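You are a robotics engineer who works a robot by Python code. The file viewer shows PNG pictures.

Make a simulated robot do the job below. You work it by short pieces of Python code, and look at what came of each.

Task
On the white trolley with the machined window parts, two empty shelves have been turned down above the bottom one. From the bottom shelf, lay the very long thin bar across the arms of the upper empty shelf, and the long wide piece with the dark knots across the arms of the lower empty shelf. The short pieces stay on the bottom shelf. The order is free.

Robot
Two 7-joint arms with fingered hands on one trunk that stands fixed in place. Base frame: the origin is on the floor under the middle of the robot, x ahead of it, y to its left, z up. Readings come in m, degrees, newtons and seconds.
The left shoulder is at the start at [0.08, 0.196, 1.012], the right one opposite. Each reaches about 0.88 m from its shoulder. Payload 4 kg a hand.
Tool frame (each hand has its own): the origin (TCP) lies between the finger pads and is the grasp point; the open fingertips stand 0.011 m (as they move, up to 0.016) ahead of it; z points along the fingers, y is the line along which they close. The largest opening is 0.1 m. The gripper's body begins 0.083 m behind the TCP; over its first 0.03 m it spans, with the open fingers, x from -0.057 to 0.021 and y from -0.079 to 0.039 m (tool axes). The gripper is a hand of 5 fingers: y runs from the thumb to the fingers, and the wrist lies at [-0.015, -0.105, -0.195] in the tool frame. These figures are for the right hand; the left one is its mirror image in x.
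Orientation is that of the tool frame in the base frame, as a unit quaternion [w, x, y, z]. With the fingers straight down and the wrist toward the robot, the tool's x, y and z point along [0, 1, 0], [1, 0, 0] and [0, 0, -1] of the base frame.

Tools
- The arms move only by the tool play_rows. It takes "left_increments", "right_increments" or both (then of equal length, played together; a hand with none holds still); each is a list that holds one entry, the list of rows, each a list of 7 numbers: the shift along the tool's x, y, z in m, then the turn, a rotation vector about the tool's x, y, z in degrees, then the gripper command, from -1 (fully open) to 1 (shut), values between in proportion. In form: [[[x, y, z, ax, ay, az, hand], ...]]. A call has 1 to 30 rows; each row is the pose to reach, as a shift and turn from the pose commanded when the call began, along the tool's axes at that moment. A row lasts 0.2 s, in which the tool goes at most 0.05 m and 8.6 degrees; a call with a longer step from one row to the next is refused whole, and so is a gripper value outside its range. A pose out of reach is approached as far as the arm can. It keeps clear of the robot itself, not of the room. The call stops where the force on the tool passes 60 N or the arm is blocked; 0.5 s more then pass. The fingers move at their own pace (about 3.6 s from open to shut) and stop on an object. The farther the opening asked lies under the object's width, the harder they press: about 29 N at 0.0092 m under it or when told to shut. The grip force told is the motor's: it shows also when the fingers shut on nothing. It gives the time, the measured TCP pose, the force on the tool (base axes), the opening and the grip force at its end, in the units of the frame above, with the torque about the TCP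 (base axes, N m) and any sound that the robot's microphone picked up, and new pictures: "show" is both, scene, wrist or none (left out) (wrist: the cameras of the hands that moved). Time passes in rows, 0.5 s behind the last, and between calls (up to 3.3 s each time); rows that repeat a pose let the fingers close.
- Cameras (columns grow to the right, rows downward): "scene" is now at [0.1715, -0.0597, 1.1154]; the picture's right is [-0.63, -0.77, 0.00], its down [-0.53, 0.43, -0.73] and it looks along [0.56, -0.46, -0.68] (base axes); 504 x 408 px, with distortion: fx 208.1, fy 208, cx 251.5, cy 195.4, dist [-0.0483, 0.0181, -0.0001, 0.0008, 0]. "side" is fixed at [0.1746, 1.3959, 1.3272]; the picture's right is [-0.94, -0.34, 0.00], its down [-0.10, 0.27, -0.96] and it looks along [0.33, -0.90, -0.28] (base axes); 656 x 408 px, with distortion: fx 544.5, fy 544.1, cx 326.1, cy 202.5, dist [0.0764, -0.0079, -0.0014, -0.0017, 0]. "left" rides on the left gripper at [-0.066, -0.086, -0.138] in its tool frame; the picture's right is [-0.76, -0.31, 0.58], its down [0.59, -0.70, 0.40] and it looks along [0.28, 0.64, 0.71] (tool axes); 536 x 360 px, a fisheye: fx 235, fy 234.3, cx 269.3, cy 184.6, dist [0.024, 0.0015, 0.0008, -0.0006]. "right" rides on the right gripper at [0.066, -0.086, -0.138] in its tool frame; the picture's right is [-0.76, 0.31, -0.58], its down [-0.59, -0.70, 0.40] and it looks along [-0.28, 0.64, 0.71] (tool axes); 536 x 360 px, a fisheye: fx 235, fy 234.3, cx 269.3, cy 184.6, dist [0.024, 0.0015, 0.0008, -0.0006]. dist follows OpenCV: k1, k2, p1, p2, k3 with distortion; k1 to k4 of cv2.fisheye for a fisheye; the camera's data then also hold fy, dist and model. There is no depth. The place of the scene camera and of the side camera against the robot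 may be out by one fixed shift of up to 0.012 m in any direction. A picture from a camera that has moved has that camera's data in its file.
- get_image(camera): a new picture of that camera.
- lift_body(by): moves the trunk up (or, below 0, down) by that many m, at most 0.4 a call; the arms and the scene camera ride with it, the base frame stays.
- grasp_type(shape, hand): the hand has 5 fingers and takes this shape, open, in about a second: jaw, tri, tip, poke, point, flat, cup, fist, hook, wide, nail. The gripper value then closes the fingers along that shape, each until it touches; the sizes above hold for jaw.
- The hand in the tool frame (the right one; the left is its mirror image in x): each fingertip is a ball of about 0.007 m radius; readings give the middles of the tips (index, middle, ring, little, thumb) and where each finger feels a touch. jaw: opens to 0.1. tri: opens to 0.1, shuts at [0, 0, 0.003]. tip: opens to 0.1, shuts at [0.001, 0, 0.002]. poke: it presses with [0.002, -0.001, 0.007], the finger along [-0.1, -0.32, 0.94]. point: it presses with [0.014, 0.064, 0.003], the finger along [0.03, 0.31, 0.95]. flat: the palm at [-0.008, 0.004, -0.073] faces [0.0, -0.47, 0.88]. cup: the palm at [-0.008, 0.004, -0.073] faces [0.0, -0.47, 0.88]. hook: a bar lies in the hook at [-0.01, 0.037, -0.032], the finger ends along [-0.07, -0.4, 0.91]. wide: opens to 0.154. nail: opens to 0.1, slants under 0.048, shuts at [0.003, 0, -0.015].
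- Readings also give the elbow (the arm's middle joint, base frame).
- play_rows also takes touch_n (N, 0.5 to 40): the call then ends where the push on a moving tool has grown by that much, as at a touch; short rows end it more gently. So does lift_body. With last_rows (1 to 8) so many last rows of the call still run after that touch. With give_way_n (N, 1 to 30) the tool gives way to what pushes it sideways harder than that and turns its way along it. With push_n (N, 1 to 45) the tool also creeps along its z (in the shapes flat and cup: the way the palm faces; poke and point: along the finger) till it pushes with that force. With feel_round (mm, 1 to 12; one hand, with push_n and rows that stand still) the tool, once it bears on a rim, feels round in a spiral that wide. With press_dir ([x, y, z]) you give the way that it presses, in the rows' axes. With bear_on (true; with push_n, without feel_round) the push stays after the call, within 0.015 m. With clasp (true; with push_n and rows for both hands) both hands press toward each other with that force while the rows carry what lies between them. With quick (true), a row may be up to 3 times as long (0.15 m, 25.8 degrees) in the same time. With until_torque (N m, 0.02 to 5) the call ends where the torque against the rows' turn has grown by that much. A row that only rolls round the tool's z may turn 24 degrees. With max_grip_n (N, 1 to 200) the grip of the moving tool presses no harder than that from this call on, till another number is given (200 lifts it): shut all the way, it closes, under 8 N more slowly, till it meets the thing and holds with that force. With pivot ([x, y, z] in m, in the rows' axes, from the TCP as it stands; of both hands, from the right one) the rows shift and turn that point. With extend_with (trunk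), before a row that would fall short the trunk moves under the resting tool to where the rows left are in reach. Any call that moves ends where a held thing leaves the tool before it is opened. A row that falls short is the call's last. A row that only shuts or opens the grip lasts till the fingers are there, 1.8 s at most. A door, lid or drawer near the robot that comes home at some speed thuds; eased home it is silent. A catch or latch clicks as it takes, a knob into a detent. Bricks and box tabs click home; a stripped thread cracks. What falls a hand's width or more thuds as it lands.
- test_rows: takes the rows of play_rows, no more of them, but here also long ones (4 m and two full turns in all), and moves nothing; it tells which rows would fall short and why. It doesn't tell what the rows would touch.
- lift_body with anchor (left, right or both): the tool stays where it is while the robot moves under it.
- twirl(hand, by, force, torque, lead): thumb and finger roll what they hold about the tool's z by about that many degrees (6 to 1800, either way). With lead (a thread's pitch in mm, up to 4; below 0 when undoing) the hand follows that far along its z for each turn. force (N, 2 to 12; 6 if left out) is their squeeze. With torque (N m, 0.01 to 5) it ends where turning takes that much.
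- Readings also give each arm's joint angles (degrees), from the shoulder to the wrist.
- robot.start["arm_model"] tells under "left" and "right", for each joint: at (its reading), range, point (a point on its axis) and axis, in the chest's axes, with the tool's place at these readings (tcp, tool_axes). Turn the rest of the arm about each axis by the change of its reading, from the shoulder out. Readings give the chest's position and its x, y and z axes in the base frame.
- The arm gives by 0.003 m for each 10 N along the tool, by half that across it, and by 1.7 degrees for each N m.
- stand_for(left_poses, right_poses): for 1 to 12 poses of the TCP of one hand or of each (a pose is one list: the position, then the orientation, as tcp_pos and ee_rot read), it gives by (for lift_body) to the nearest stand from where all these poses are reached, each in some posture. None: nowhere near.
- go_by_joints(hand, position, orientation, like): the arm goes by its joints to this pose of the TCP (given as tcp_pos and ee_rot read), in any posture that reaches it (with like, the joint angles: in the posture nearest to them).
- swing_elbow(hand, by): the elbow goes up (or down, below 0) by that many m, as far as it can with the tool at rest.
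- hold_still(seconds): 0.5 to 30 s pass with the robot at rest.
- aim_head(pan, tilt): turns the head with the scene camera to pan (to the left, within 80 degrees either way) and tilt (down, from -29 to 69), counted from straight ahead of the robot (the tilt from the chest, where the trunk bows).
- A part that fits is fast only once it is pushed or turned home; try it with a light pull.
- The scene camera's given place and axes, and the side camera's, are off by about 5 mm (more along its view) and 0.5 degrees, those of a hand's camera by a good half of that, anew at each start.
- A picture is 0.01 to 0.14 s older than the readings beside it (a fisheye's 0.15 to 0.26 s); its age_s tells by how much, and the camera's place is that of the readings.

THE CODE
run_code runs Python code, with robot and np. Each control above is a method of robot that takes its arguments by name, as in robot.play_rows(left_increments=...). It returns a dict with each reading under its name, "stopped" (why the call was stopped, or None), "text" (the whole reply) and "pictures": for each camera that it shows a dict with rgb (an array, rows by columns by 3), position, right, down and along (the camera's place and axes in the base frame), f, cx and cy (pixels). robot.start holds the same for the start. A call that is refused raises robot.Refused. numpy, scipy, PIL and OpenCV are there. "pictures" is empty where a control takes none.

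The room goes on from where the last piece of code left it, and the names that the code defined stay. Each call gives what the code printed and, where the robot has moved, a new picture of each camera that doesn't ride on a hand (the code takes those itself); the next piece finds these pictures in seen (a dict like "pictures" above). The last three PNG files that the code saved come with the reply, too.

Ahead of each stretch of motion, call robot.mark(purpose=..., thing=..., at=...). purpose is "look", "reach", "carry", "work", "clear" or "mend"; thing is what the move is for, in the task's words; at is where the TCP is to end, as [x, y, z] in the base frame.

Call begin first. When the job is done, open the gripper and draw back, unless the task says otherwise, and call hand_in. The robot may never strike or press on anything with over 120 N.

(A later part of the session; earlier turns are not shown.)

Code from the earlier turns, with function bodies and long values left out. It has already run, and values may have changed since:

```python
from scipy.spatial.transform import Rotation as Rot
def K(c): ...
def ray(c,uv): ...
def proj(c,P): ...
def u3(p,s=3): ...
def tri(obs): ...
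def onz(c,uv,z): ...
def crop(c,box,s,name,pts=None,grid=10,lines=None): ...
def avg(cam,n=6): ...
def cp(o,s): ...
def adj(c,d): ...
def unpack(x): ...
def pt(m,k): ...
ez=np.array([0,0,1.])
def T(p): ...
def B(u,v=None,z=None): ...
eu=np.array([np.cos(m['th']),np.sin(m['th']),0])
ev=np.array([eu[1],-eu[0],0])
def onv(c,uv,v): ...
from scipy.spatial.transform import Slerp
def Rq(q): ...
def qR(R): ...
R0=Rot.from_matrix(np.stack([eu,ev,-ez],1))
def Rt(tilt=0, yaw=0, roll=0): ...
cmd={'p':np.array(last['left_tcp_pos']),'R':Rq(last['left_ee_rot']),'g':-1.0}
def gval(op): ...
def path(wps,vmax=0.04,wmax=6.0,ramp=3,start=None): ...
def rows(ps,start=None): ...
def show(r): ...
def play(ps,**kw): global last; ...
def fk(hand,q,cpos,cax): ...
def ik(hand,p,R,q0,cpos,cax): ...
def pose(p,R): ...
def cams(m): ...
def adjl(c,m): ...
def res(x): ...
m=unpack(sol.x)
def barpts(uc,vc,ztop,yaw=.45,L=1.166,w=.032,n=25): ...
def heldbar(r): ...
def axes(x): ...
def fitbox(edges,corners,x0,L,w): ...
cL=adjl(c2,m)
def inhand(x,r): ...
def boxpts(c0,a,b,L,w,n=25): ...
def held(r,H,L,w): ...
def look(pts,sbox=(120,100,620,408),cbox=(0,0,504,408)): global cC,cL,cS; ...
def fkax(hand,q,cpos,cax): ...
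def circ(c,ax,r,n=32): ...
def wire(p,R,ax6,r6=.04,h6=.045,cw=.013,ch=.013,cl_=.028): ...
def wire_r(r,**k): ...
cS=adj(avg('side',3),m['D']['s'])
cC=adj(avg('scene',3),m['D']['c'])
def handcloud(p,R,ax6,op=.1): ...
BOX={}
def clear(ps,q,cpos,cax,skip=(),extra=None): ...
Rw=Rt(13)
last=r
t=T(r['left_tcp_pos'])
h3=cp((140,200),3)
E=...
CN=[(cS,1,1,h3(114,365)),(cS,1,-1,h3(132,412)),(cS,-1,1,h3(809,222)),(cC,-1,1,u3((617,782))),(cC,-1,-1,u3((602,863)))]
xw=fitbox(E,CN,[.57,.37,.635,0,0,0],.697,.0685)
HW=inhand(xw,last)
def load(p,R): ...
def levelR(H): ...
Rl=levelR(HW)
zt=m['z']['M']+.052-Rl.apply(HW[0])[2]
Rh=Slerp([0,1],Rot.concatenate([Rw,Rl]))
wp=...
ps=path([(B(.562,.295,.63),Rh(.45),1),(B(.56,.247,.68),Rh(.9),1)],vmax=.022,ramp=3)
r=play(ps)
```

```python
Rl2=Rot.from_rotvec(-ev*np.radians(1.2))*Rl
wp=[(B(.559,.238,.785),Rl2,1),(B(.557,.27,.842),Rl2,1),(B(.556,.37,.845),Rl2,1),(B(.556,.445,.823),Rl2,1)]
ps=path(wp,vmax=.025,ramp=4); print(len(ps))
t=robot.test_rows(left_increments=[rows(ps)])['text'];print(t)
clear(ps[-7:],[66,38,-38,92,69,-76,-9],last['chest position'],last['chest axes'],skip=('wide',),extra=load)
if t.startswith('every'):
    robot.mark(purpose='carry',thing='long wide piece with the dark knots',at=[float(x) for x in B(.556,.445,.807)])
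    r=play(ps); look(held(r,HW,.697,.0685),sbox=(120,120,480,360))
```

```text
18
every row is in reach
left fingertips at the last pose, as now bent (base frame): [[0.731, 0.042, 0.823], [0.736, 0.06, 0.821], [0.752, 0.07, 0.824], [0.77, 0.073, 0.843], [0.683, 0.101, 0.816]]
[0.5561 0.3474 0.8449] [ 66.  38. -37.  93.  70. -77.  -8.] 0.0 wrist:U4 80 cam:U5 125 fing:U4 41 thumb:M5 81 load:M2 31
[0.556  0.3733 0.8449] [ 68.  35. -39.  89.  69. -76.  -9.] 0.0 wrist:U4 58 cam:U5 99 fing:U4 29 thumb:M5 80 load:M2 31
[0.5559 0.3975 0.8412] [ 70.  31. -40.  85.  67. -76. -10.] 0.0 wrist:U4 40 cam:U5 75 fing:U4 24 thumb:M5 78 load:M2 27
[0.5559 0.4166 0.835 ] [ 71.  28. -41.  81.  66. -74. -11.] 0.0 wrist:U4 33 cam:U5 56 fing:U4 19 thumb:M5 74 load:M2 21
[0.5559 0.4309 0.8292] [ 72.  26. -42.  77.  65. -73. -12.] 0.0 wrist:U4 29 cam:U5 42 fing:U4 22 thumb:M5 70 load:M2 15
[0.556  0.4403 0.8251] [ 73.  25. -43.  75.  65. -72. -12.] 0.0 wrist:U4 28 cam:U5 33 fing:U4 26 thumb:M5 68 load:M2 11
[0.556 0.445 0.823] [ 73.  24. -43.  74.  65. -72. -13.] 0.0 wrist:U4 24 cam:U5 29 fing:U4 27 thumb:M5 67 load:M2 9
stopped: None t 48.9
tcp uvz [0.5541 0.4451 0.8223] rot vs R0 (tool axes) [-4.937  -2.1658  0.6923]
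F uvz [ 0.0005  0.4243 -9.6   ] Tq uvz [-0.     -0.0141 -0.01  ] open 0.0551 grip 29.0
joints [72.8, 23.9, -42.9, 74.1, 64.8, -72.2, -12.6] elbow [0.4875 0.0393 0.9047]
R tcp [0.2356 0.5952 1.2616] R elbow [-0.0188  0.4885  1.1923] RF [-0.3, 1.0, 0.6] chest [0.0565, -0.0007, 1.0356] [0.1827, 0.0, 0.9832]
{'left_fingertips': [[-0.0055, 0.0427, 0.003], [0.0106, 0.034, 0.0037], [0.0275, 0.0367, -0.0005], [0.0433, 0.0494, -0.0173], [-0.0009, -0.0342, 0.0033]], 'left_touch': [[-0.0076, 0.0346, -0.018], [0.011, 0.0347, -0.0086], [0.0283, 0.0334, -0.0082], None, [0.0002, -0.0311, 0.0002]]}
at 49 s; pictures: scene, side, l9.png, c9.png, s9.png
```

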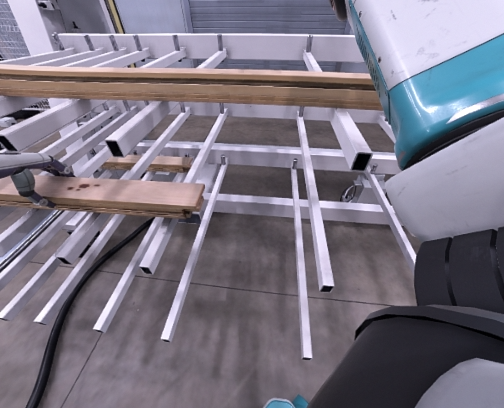

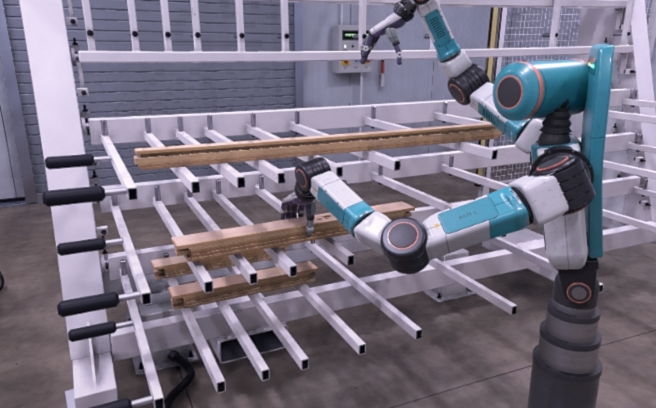

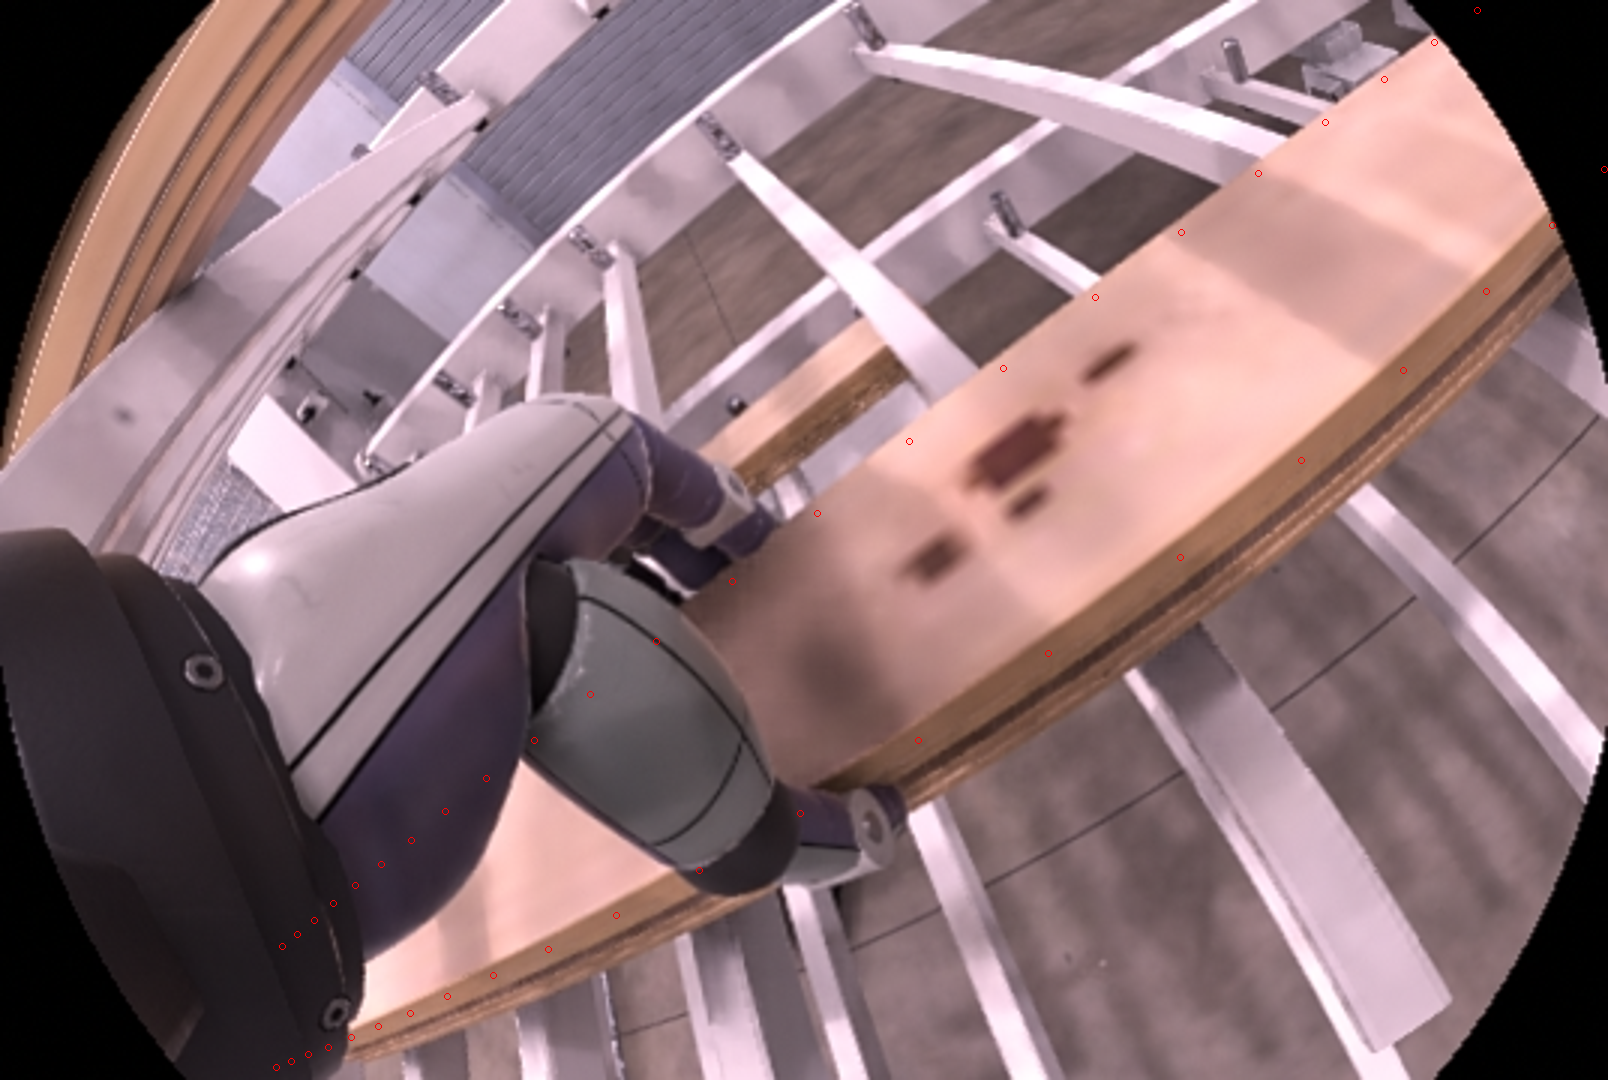

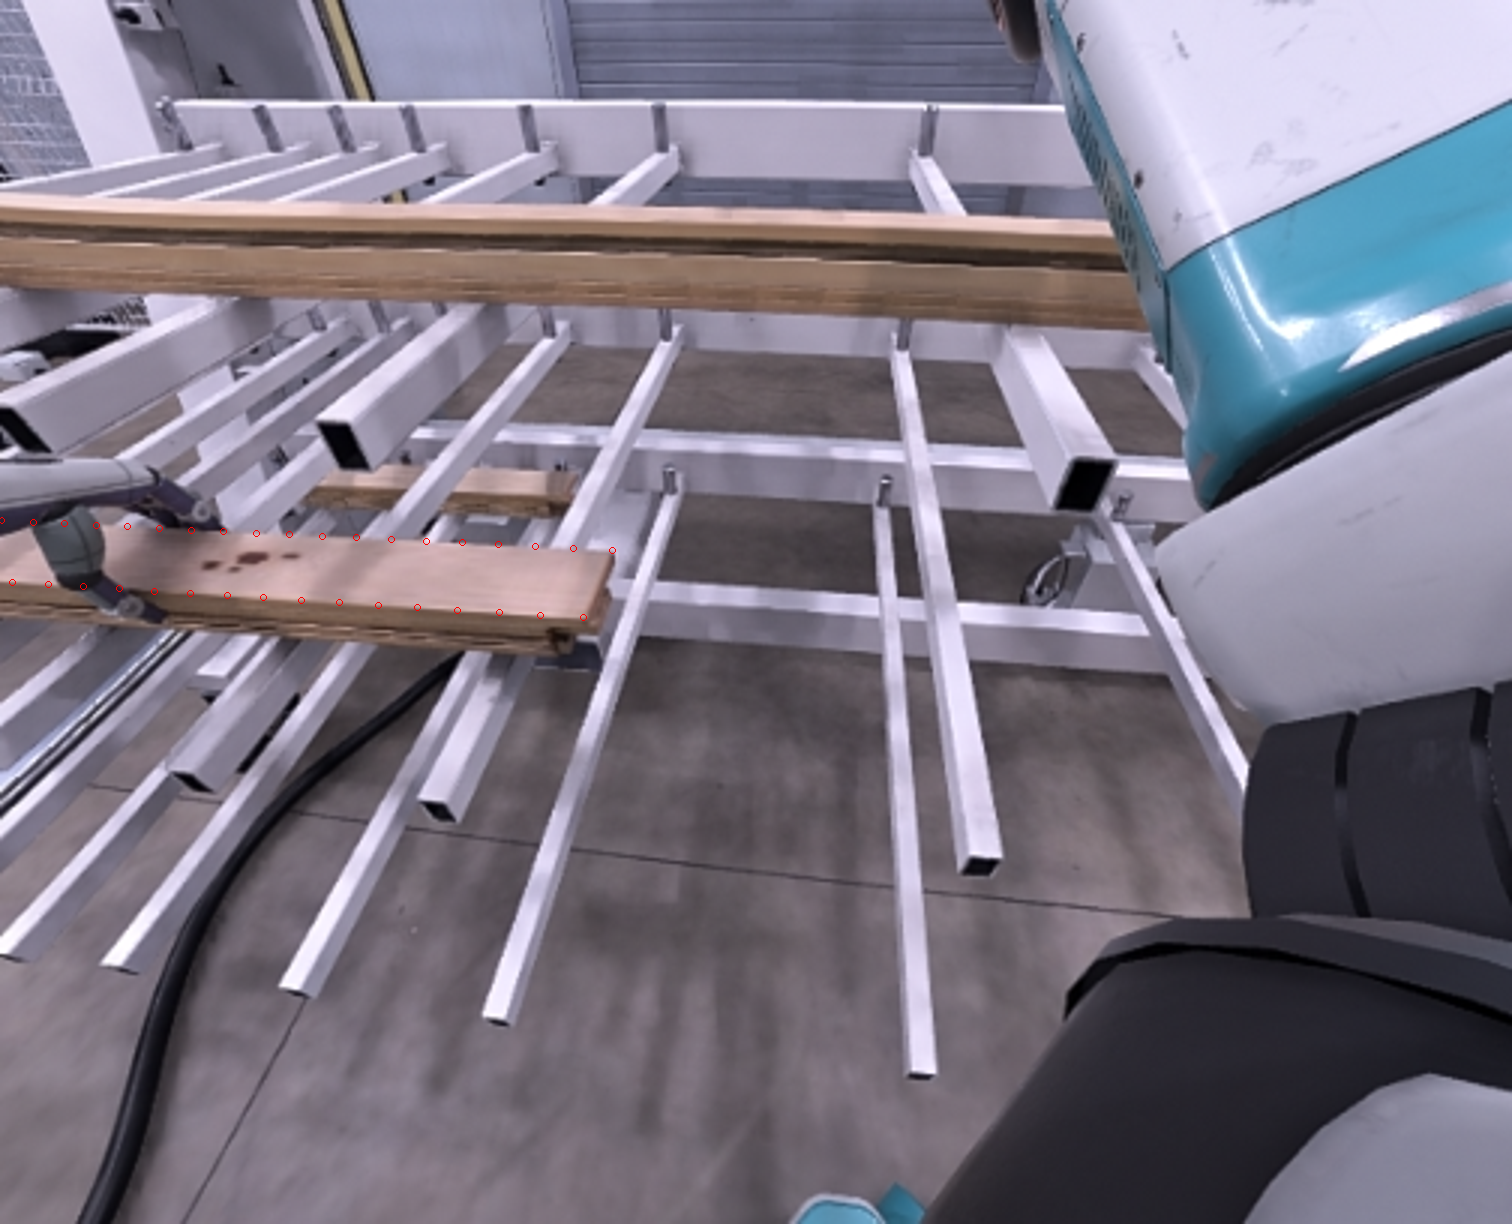

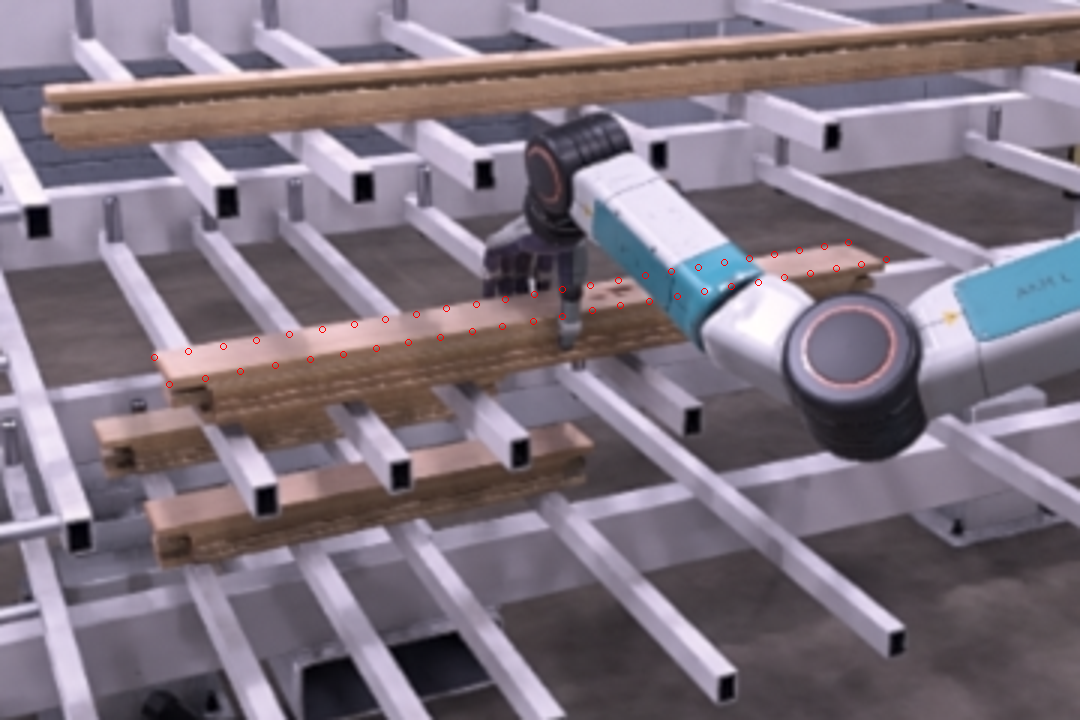

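```python
Rl3=Rot.from_rotvec(-ev*np.radians(.6))*Rl
ps=[(B(u,.445,z),Rl3,1) for u,z in ((.558,.819),(.56,.815),(.561,.812),(.561,.809),(.561,.807),(.561,.805),(.561,.803),(.561,.801),(.561,.799))]
r=play(ps,touch_n=9)
look(held(r,HW,.697,.0685),sbox=(120,120,480,360))
```

```text
stopped: stopped in row 9 (left hand): the force on the tool changed by as much as was asked; the commanded pose now lies on the row's line, as far along as the tool got t 51.2
tcp uvz [0.5595 0.4437 0.8062] rot vs R0 (tool axes) [-4.9188 -1.9101  0.6923]
F uvz [ 0.4943 -0.637  -5.8   ] Tq uvz [-0.0425 -0.0848  0.04  ] open 0.0542 grip 29.1
joints [71.5, 24.1, -42.9, 73.4, 64.4, -70.7, -14.0] elbow [0.485  0.0325 0.8942]
R tcp [0.2353 0.595  1.2617] R elbow [-0.0177  0.4891  1.1892] RF [-0.4, -0.6, 0.1] chest [0.0563, -0.0007, 1.0356] [0.1824, 0.0, 0.9832]
{'left_fingertips': [[-0.0057, 0.0424, 0.0027], [0.0107, 0.0327, 0.0038], [0.0276, 0.0369, 0.0002], [0.0433, 0.0494, -0.0173], [0.0003, -0.0348, 0.0033]], 'left_touch': [[-0.0069, 0.0348, -0.0187], [0.011, 0.0336, -0.0109], [0.0274, 0.0347, -0.0086], None, [-0.0003, -0.0296, 0.0001]]}
at 51 s; pictures: scene, side, l10.png, c10.png, s10.png
```

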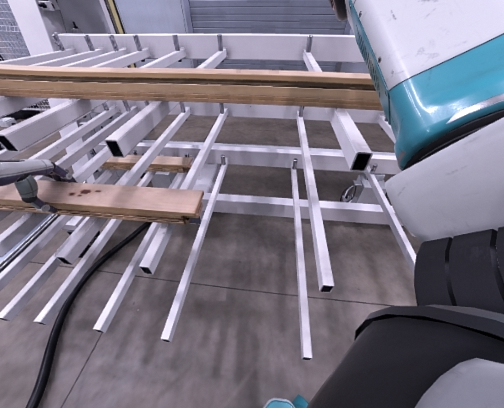

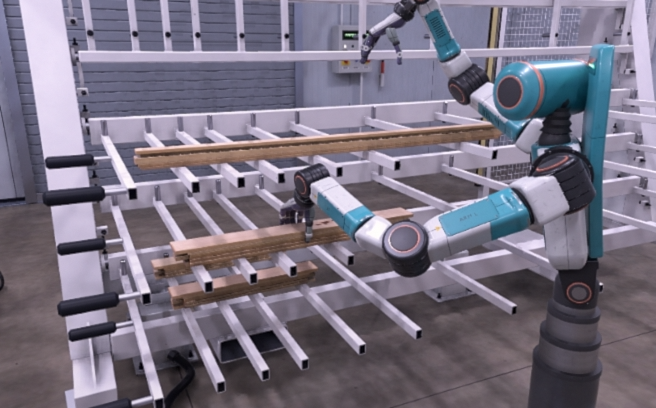

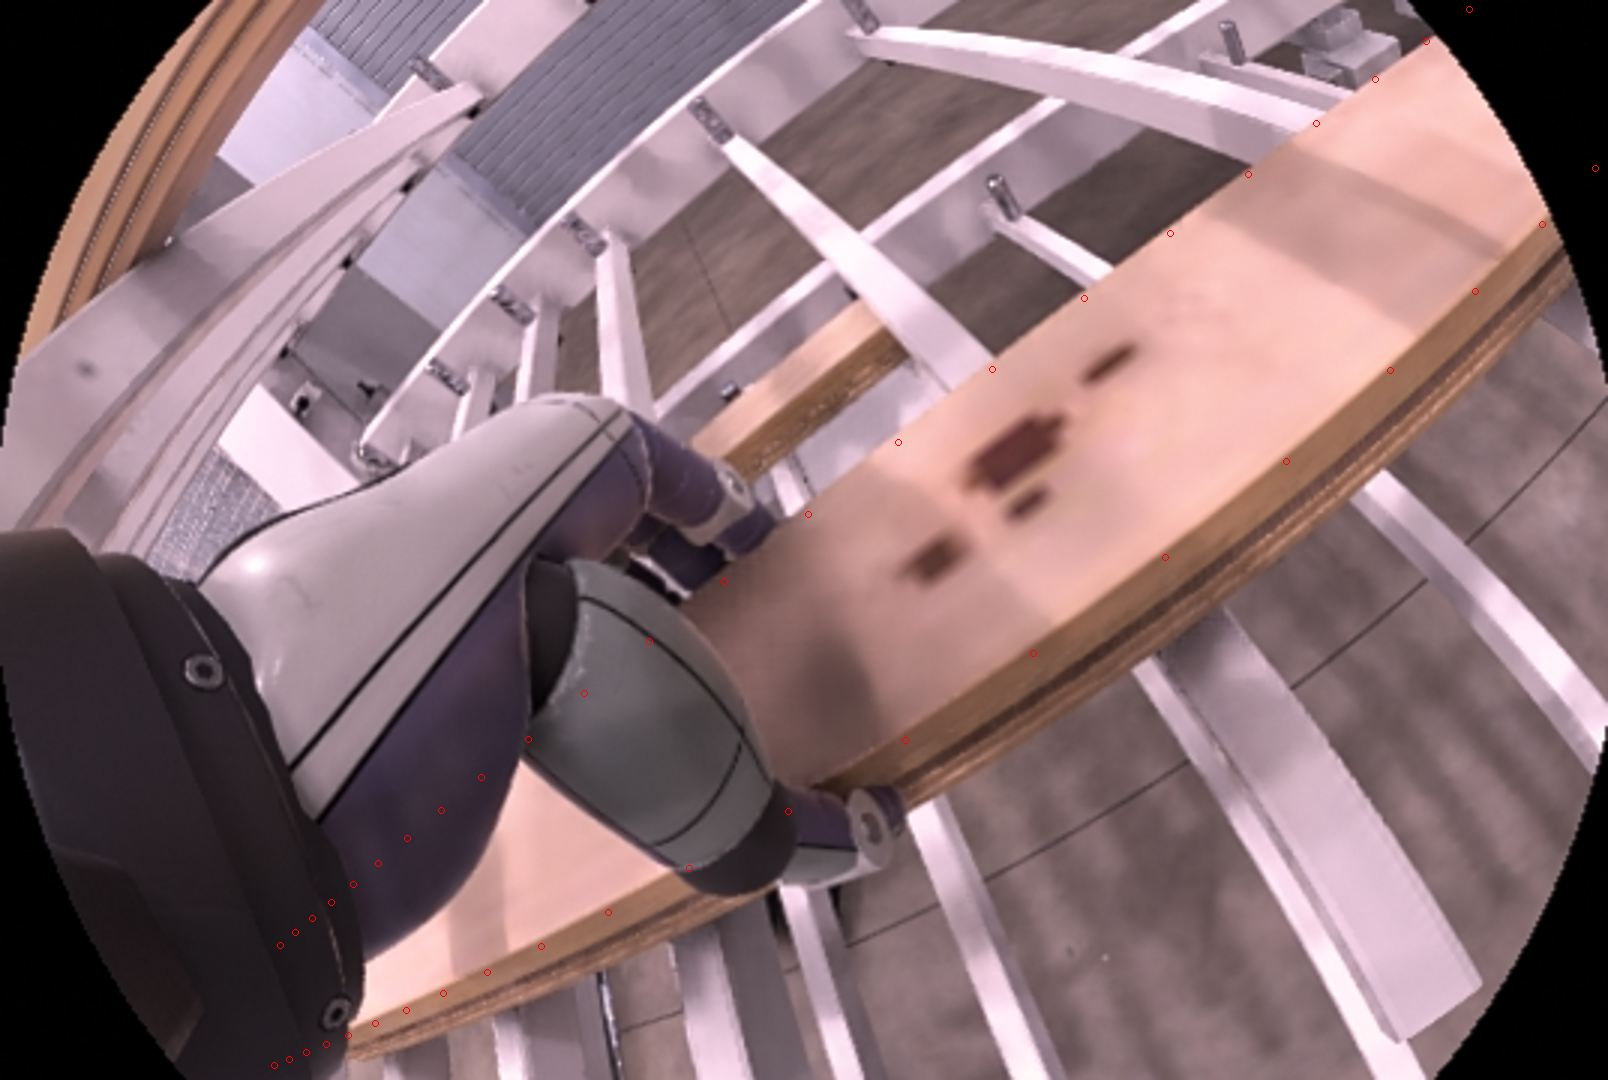

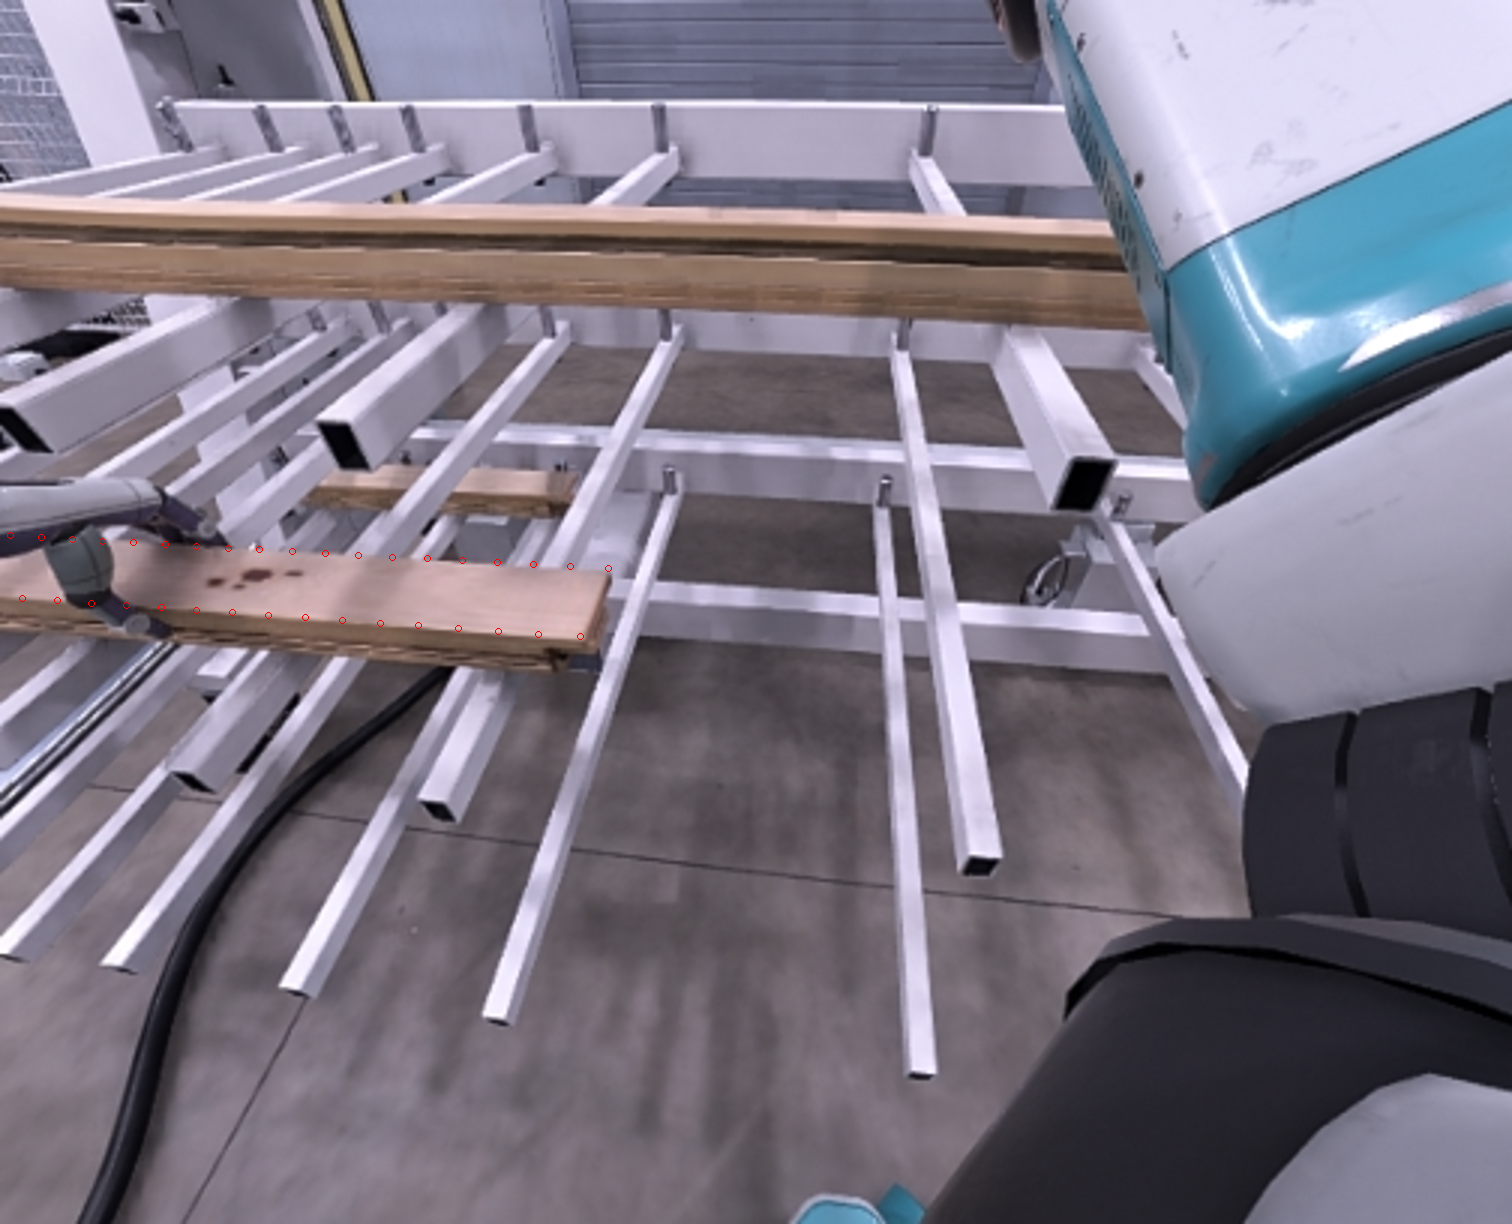

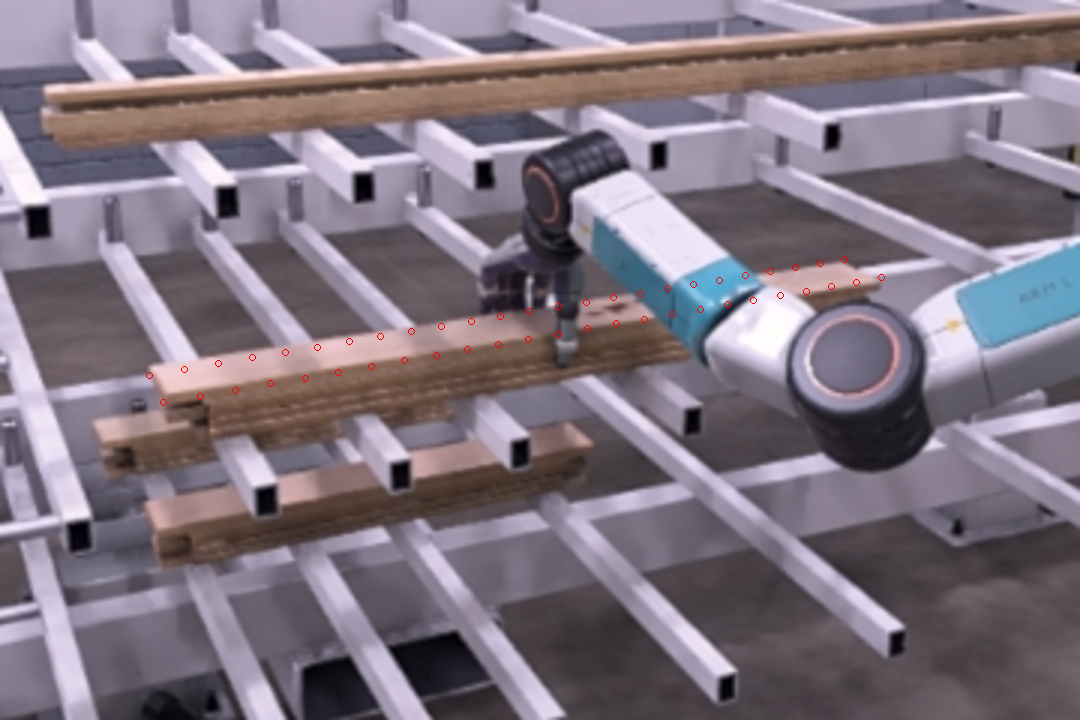

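```python
BOX['wide']=(np.array([.215,.408,.776]),np.array([.913,.478,.828]))
p0=np.array(last['left_tcp_pos']); Rn=Rq(last['left_ee_rot']); cmd.update(p=p0,R=Rn,g=1.0)
p1=p0-np.array([0,0,.0015])
ps=[(p1,Rn,1.0),(p1,Rn,-1.0)]
wp=[(B(.558,.443,.824),Rt(12),-1),(B(.557,.43,.841),Rt(19),-1),(B(.555,.35,.853),Rt(20),-1),(B(.54,.20,.865),Rt(15),-1)]
ps+=path(wp,vmax=.028,wmax=3,ramp=3,start=dict(p=p1,R=Rn,g=-1.0)); print(len(ps))
print(robot.test_rows(left_increments=[rows(ps)])['text'])
clear(ps,last['left_joint angles'],last['chest position'],last['chest axes'])
```

```text
19
every row is in reach
left fingertips at the last pose, as now bent (base frame): [[0.549, 0.206, 0.873], [0.555, 0.224, 0.87], [0.568, 0.235, 0.874], [0.584, 0.239, 0.895], [0.501, 0.262, 0.853]]
[0.5595 0.4437 0.8047] [ 71.  24. -43.  73.  64. -70. -14.] 0.0 wrist:U4 23 cam:U5 39 fing:wide 0 thumb:wide 0
[0.5595 0.4437 0.8047] [ 71.  24. -43.  73.  64. -70. -14.] 0.0 wrist:U4 23 cam:U5 39 fing:wide 16 thumb:wide 14
[0.5594 0.4438 0.8066] [ 71.  24. -43.  74.  64. -70. -14.] 0.0 wrist:U4 25 cam:U5 40 fing:wide 16 thumb:wide 13
[0.5592 0.4439 0.8104] [ 70.  25. -42.  75.  64. -69. -14.] 0.0 wrist:U4 29 cam:U5 41 fing:wide 16 thumb:wide 13
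[0.5588 0.4437 0.8159] [ 69.  26. -41.  77.  64. -68. -13.] 0.0 wrist:U4 35 cam:U5 44 fing:wide 16 thumb:wide 13
[0.5581 0.4431 0.8231] [ 68.  27. -41.  80.  63. -66. -12.] 0.0 wrist:U4 37 cam:U5 49 fing:wide 15 thumb:wide 13
[0.5576 0.4408 0.8304] [ 67.  28. -39.  83.  64. -64. -12.] 0.0 wrist:U4 40 cam:U5 56 fing:wide 16 thumb:wide 14
[0.5573 0.4349 0.8374] [ 65.  29. -38.  85.  64. -62. -12.] 0.0 wrist:U4 42 cam:U5 67 fing:wide 20 thumb:wide 19
[0.5568 0.4254 0.8428] [ 63.  31. -36.  88.  65. -61. -12.] 0.0 wrist:U4 47 cam:U5 79 fing:wide 25 thumb:wide 28
[0.5564 0.4018 0.8472] [ 61.  35. -35.  93.  66. -62. -11.] 0.0 wrist:U4 63 cam:U5 103 fing:wide 29 thumb:wide 52
[0.5558 0.3708 0.8508] [ 58.  39. -32.  98.  69. -62. -11.] 0.0 wrist:U4 91 cam:U5 134 fing:wide 33 thumb:M5 74
[0.5546 0.3427 0.8538] [ 55.  43. -30. 102.  71. -62. -10.] 0.0 wrist:U4 116 cam:U5 162 fing:wide 36 thumb:M5 77
[0.5528 0.3168 0.8565] [ 53.  47. -28. 106.  73. -63. -10.] 0.0 wrist:U4 140 cam:U5 186 fing:wide 49 thumb:M5 89
[0.5507 0.2909 0.859 ] [ 51.  51. -26. 109.  75. -63.  -9.] 0.0 wrist:U4 163 cam:U5 210 fing:wide 67 thumb:M5 106
[0.5482 0.265  0.8612] [ 48.  55. -24. 112.  78. -63.  -9.] 0.0 wrist:U4 187 cam:U5 234 fing:wide 89 thumb:M5 125
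[0.5452 0.239  0.8631] [ 45.  59. -21. 115.  81. -62.  -9.] 0.0 wrist:U4 211 cam:U5 258 fing:M4 99 thumb:M5 146
[0.5428 0.2195 0.8642] [ 41.  63. -19. 117.  83. -61. -10.] 0.0 wrist:U5 229 cam:U5 277 fing:M4 105 thumb:M5 163
[0.541  0.2065 0.8648] [ 39.  65. -17. 119.  85. -61. -10.] 0.0 wrist:U5 240 cam:U5 289 fing:M5 110 thumb:M5 174
[0.54  0.2   0.865] [ 38.  66. -16. 119.  86. -60. -10.] 0.0 wrist:U5 245 cam:U5 295 fing:M5 112 thumb:M5 180
at 51 s; pictures: scene, side
```

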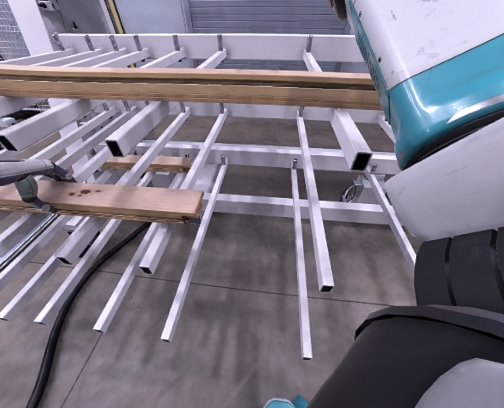

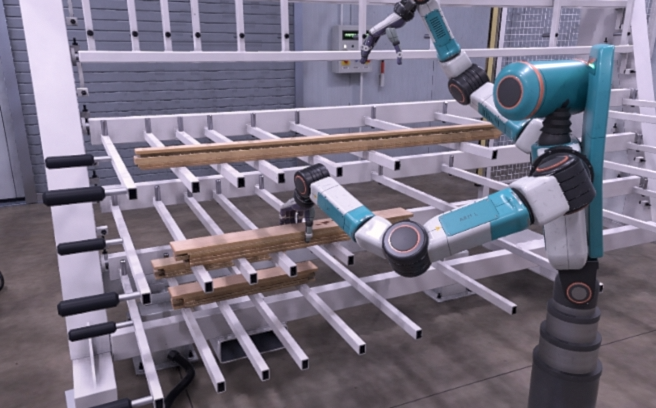

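```python
robot.mark(purpose='clear',thing='long wide piece with the dark knots',at=[float(x) for x in ps[-1][0]])
r=play(ps)
look(barpts(.381,.55,1.0537,0)+boxpts(B(.564,.443,.8277),eu,ev,.697,.0685,15),sbox=(0,0,656,408))
```

```text
stopped: None t 57.2
tcp uvz [0.541  0.2008 0.8642] rot vs R0 (tool axes) [-15.1133   0.4645   0.2361]
F uvz [ 0.7071 -0.0008  0.1   ] Tq uvz [-0.0212  0.0071  0.01  ] open 0.0987 grip 0.1
joints [37.8, 65.9, -15.6, 119.1, 85.4, -60.3, -10.6] elbow [ 0.4768 -0.2422  0.9148]
R tcp [0.2354 0.5951 1.2621] R elbow [-0.0177  0.4891  1.1892] RF [0.2, -0.1, -0.5] chest [0.0552, 0.0003, 1.0355] [0.1818, 0.0, 0.9833]
{'left_fingertips': [[-0.0055, 0.0559, -0.001], [0.0123, 0.057, 0.0044], [0.0275, 0.0573, -0.0001], [0.0431, 0.0529, -0.0199], [0.0001, -0.0579, 0.003]]}
at 57 s; pictures: scene, side, l11.png, c11.png, s11.png
```

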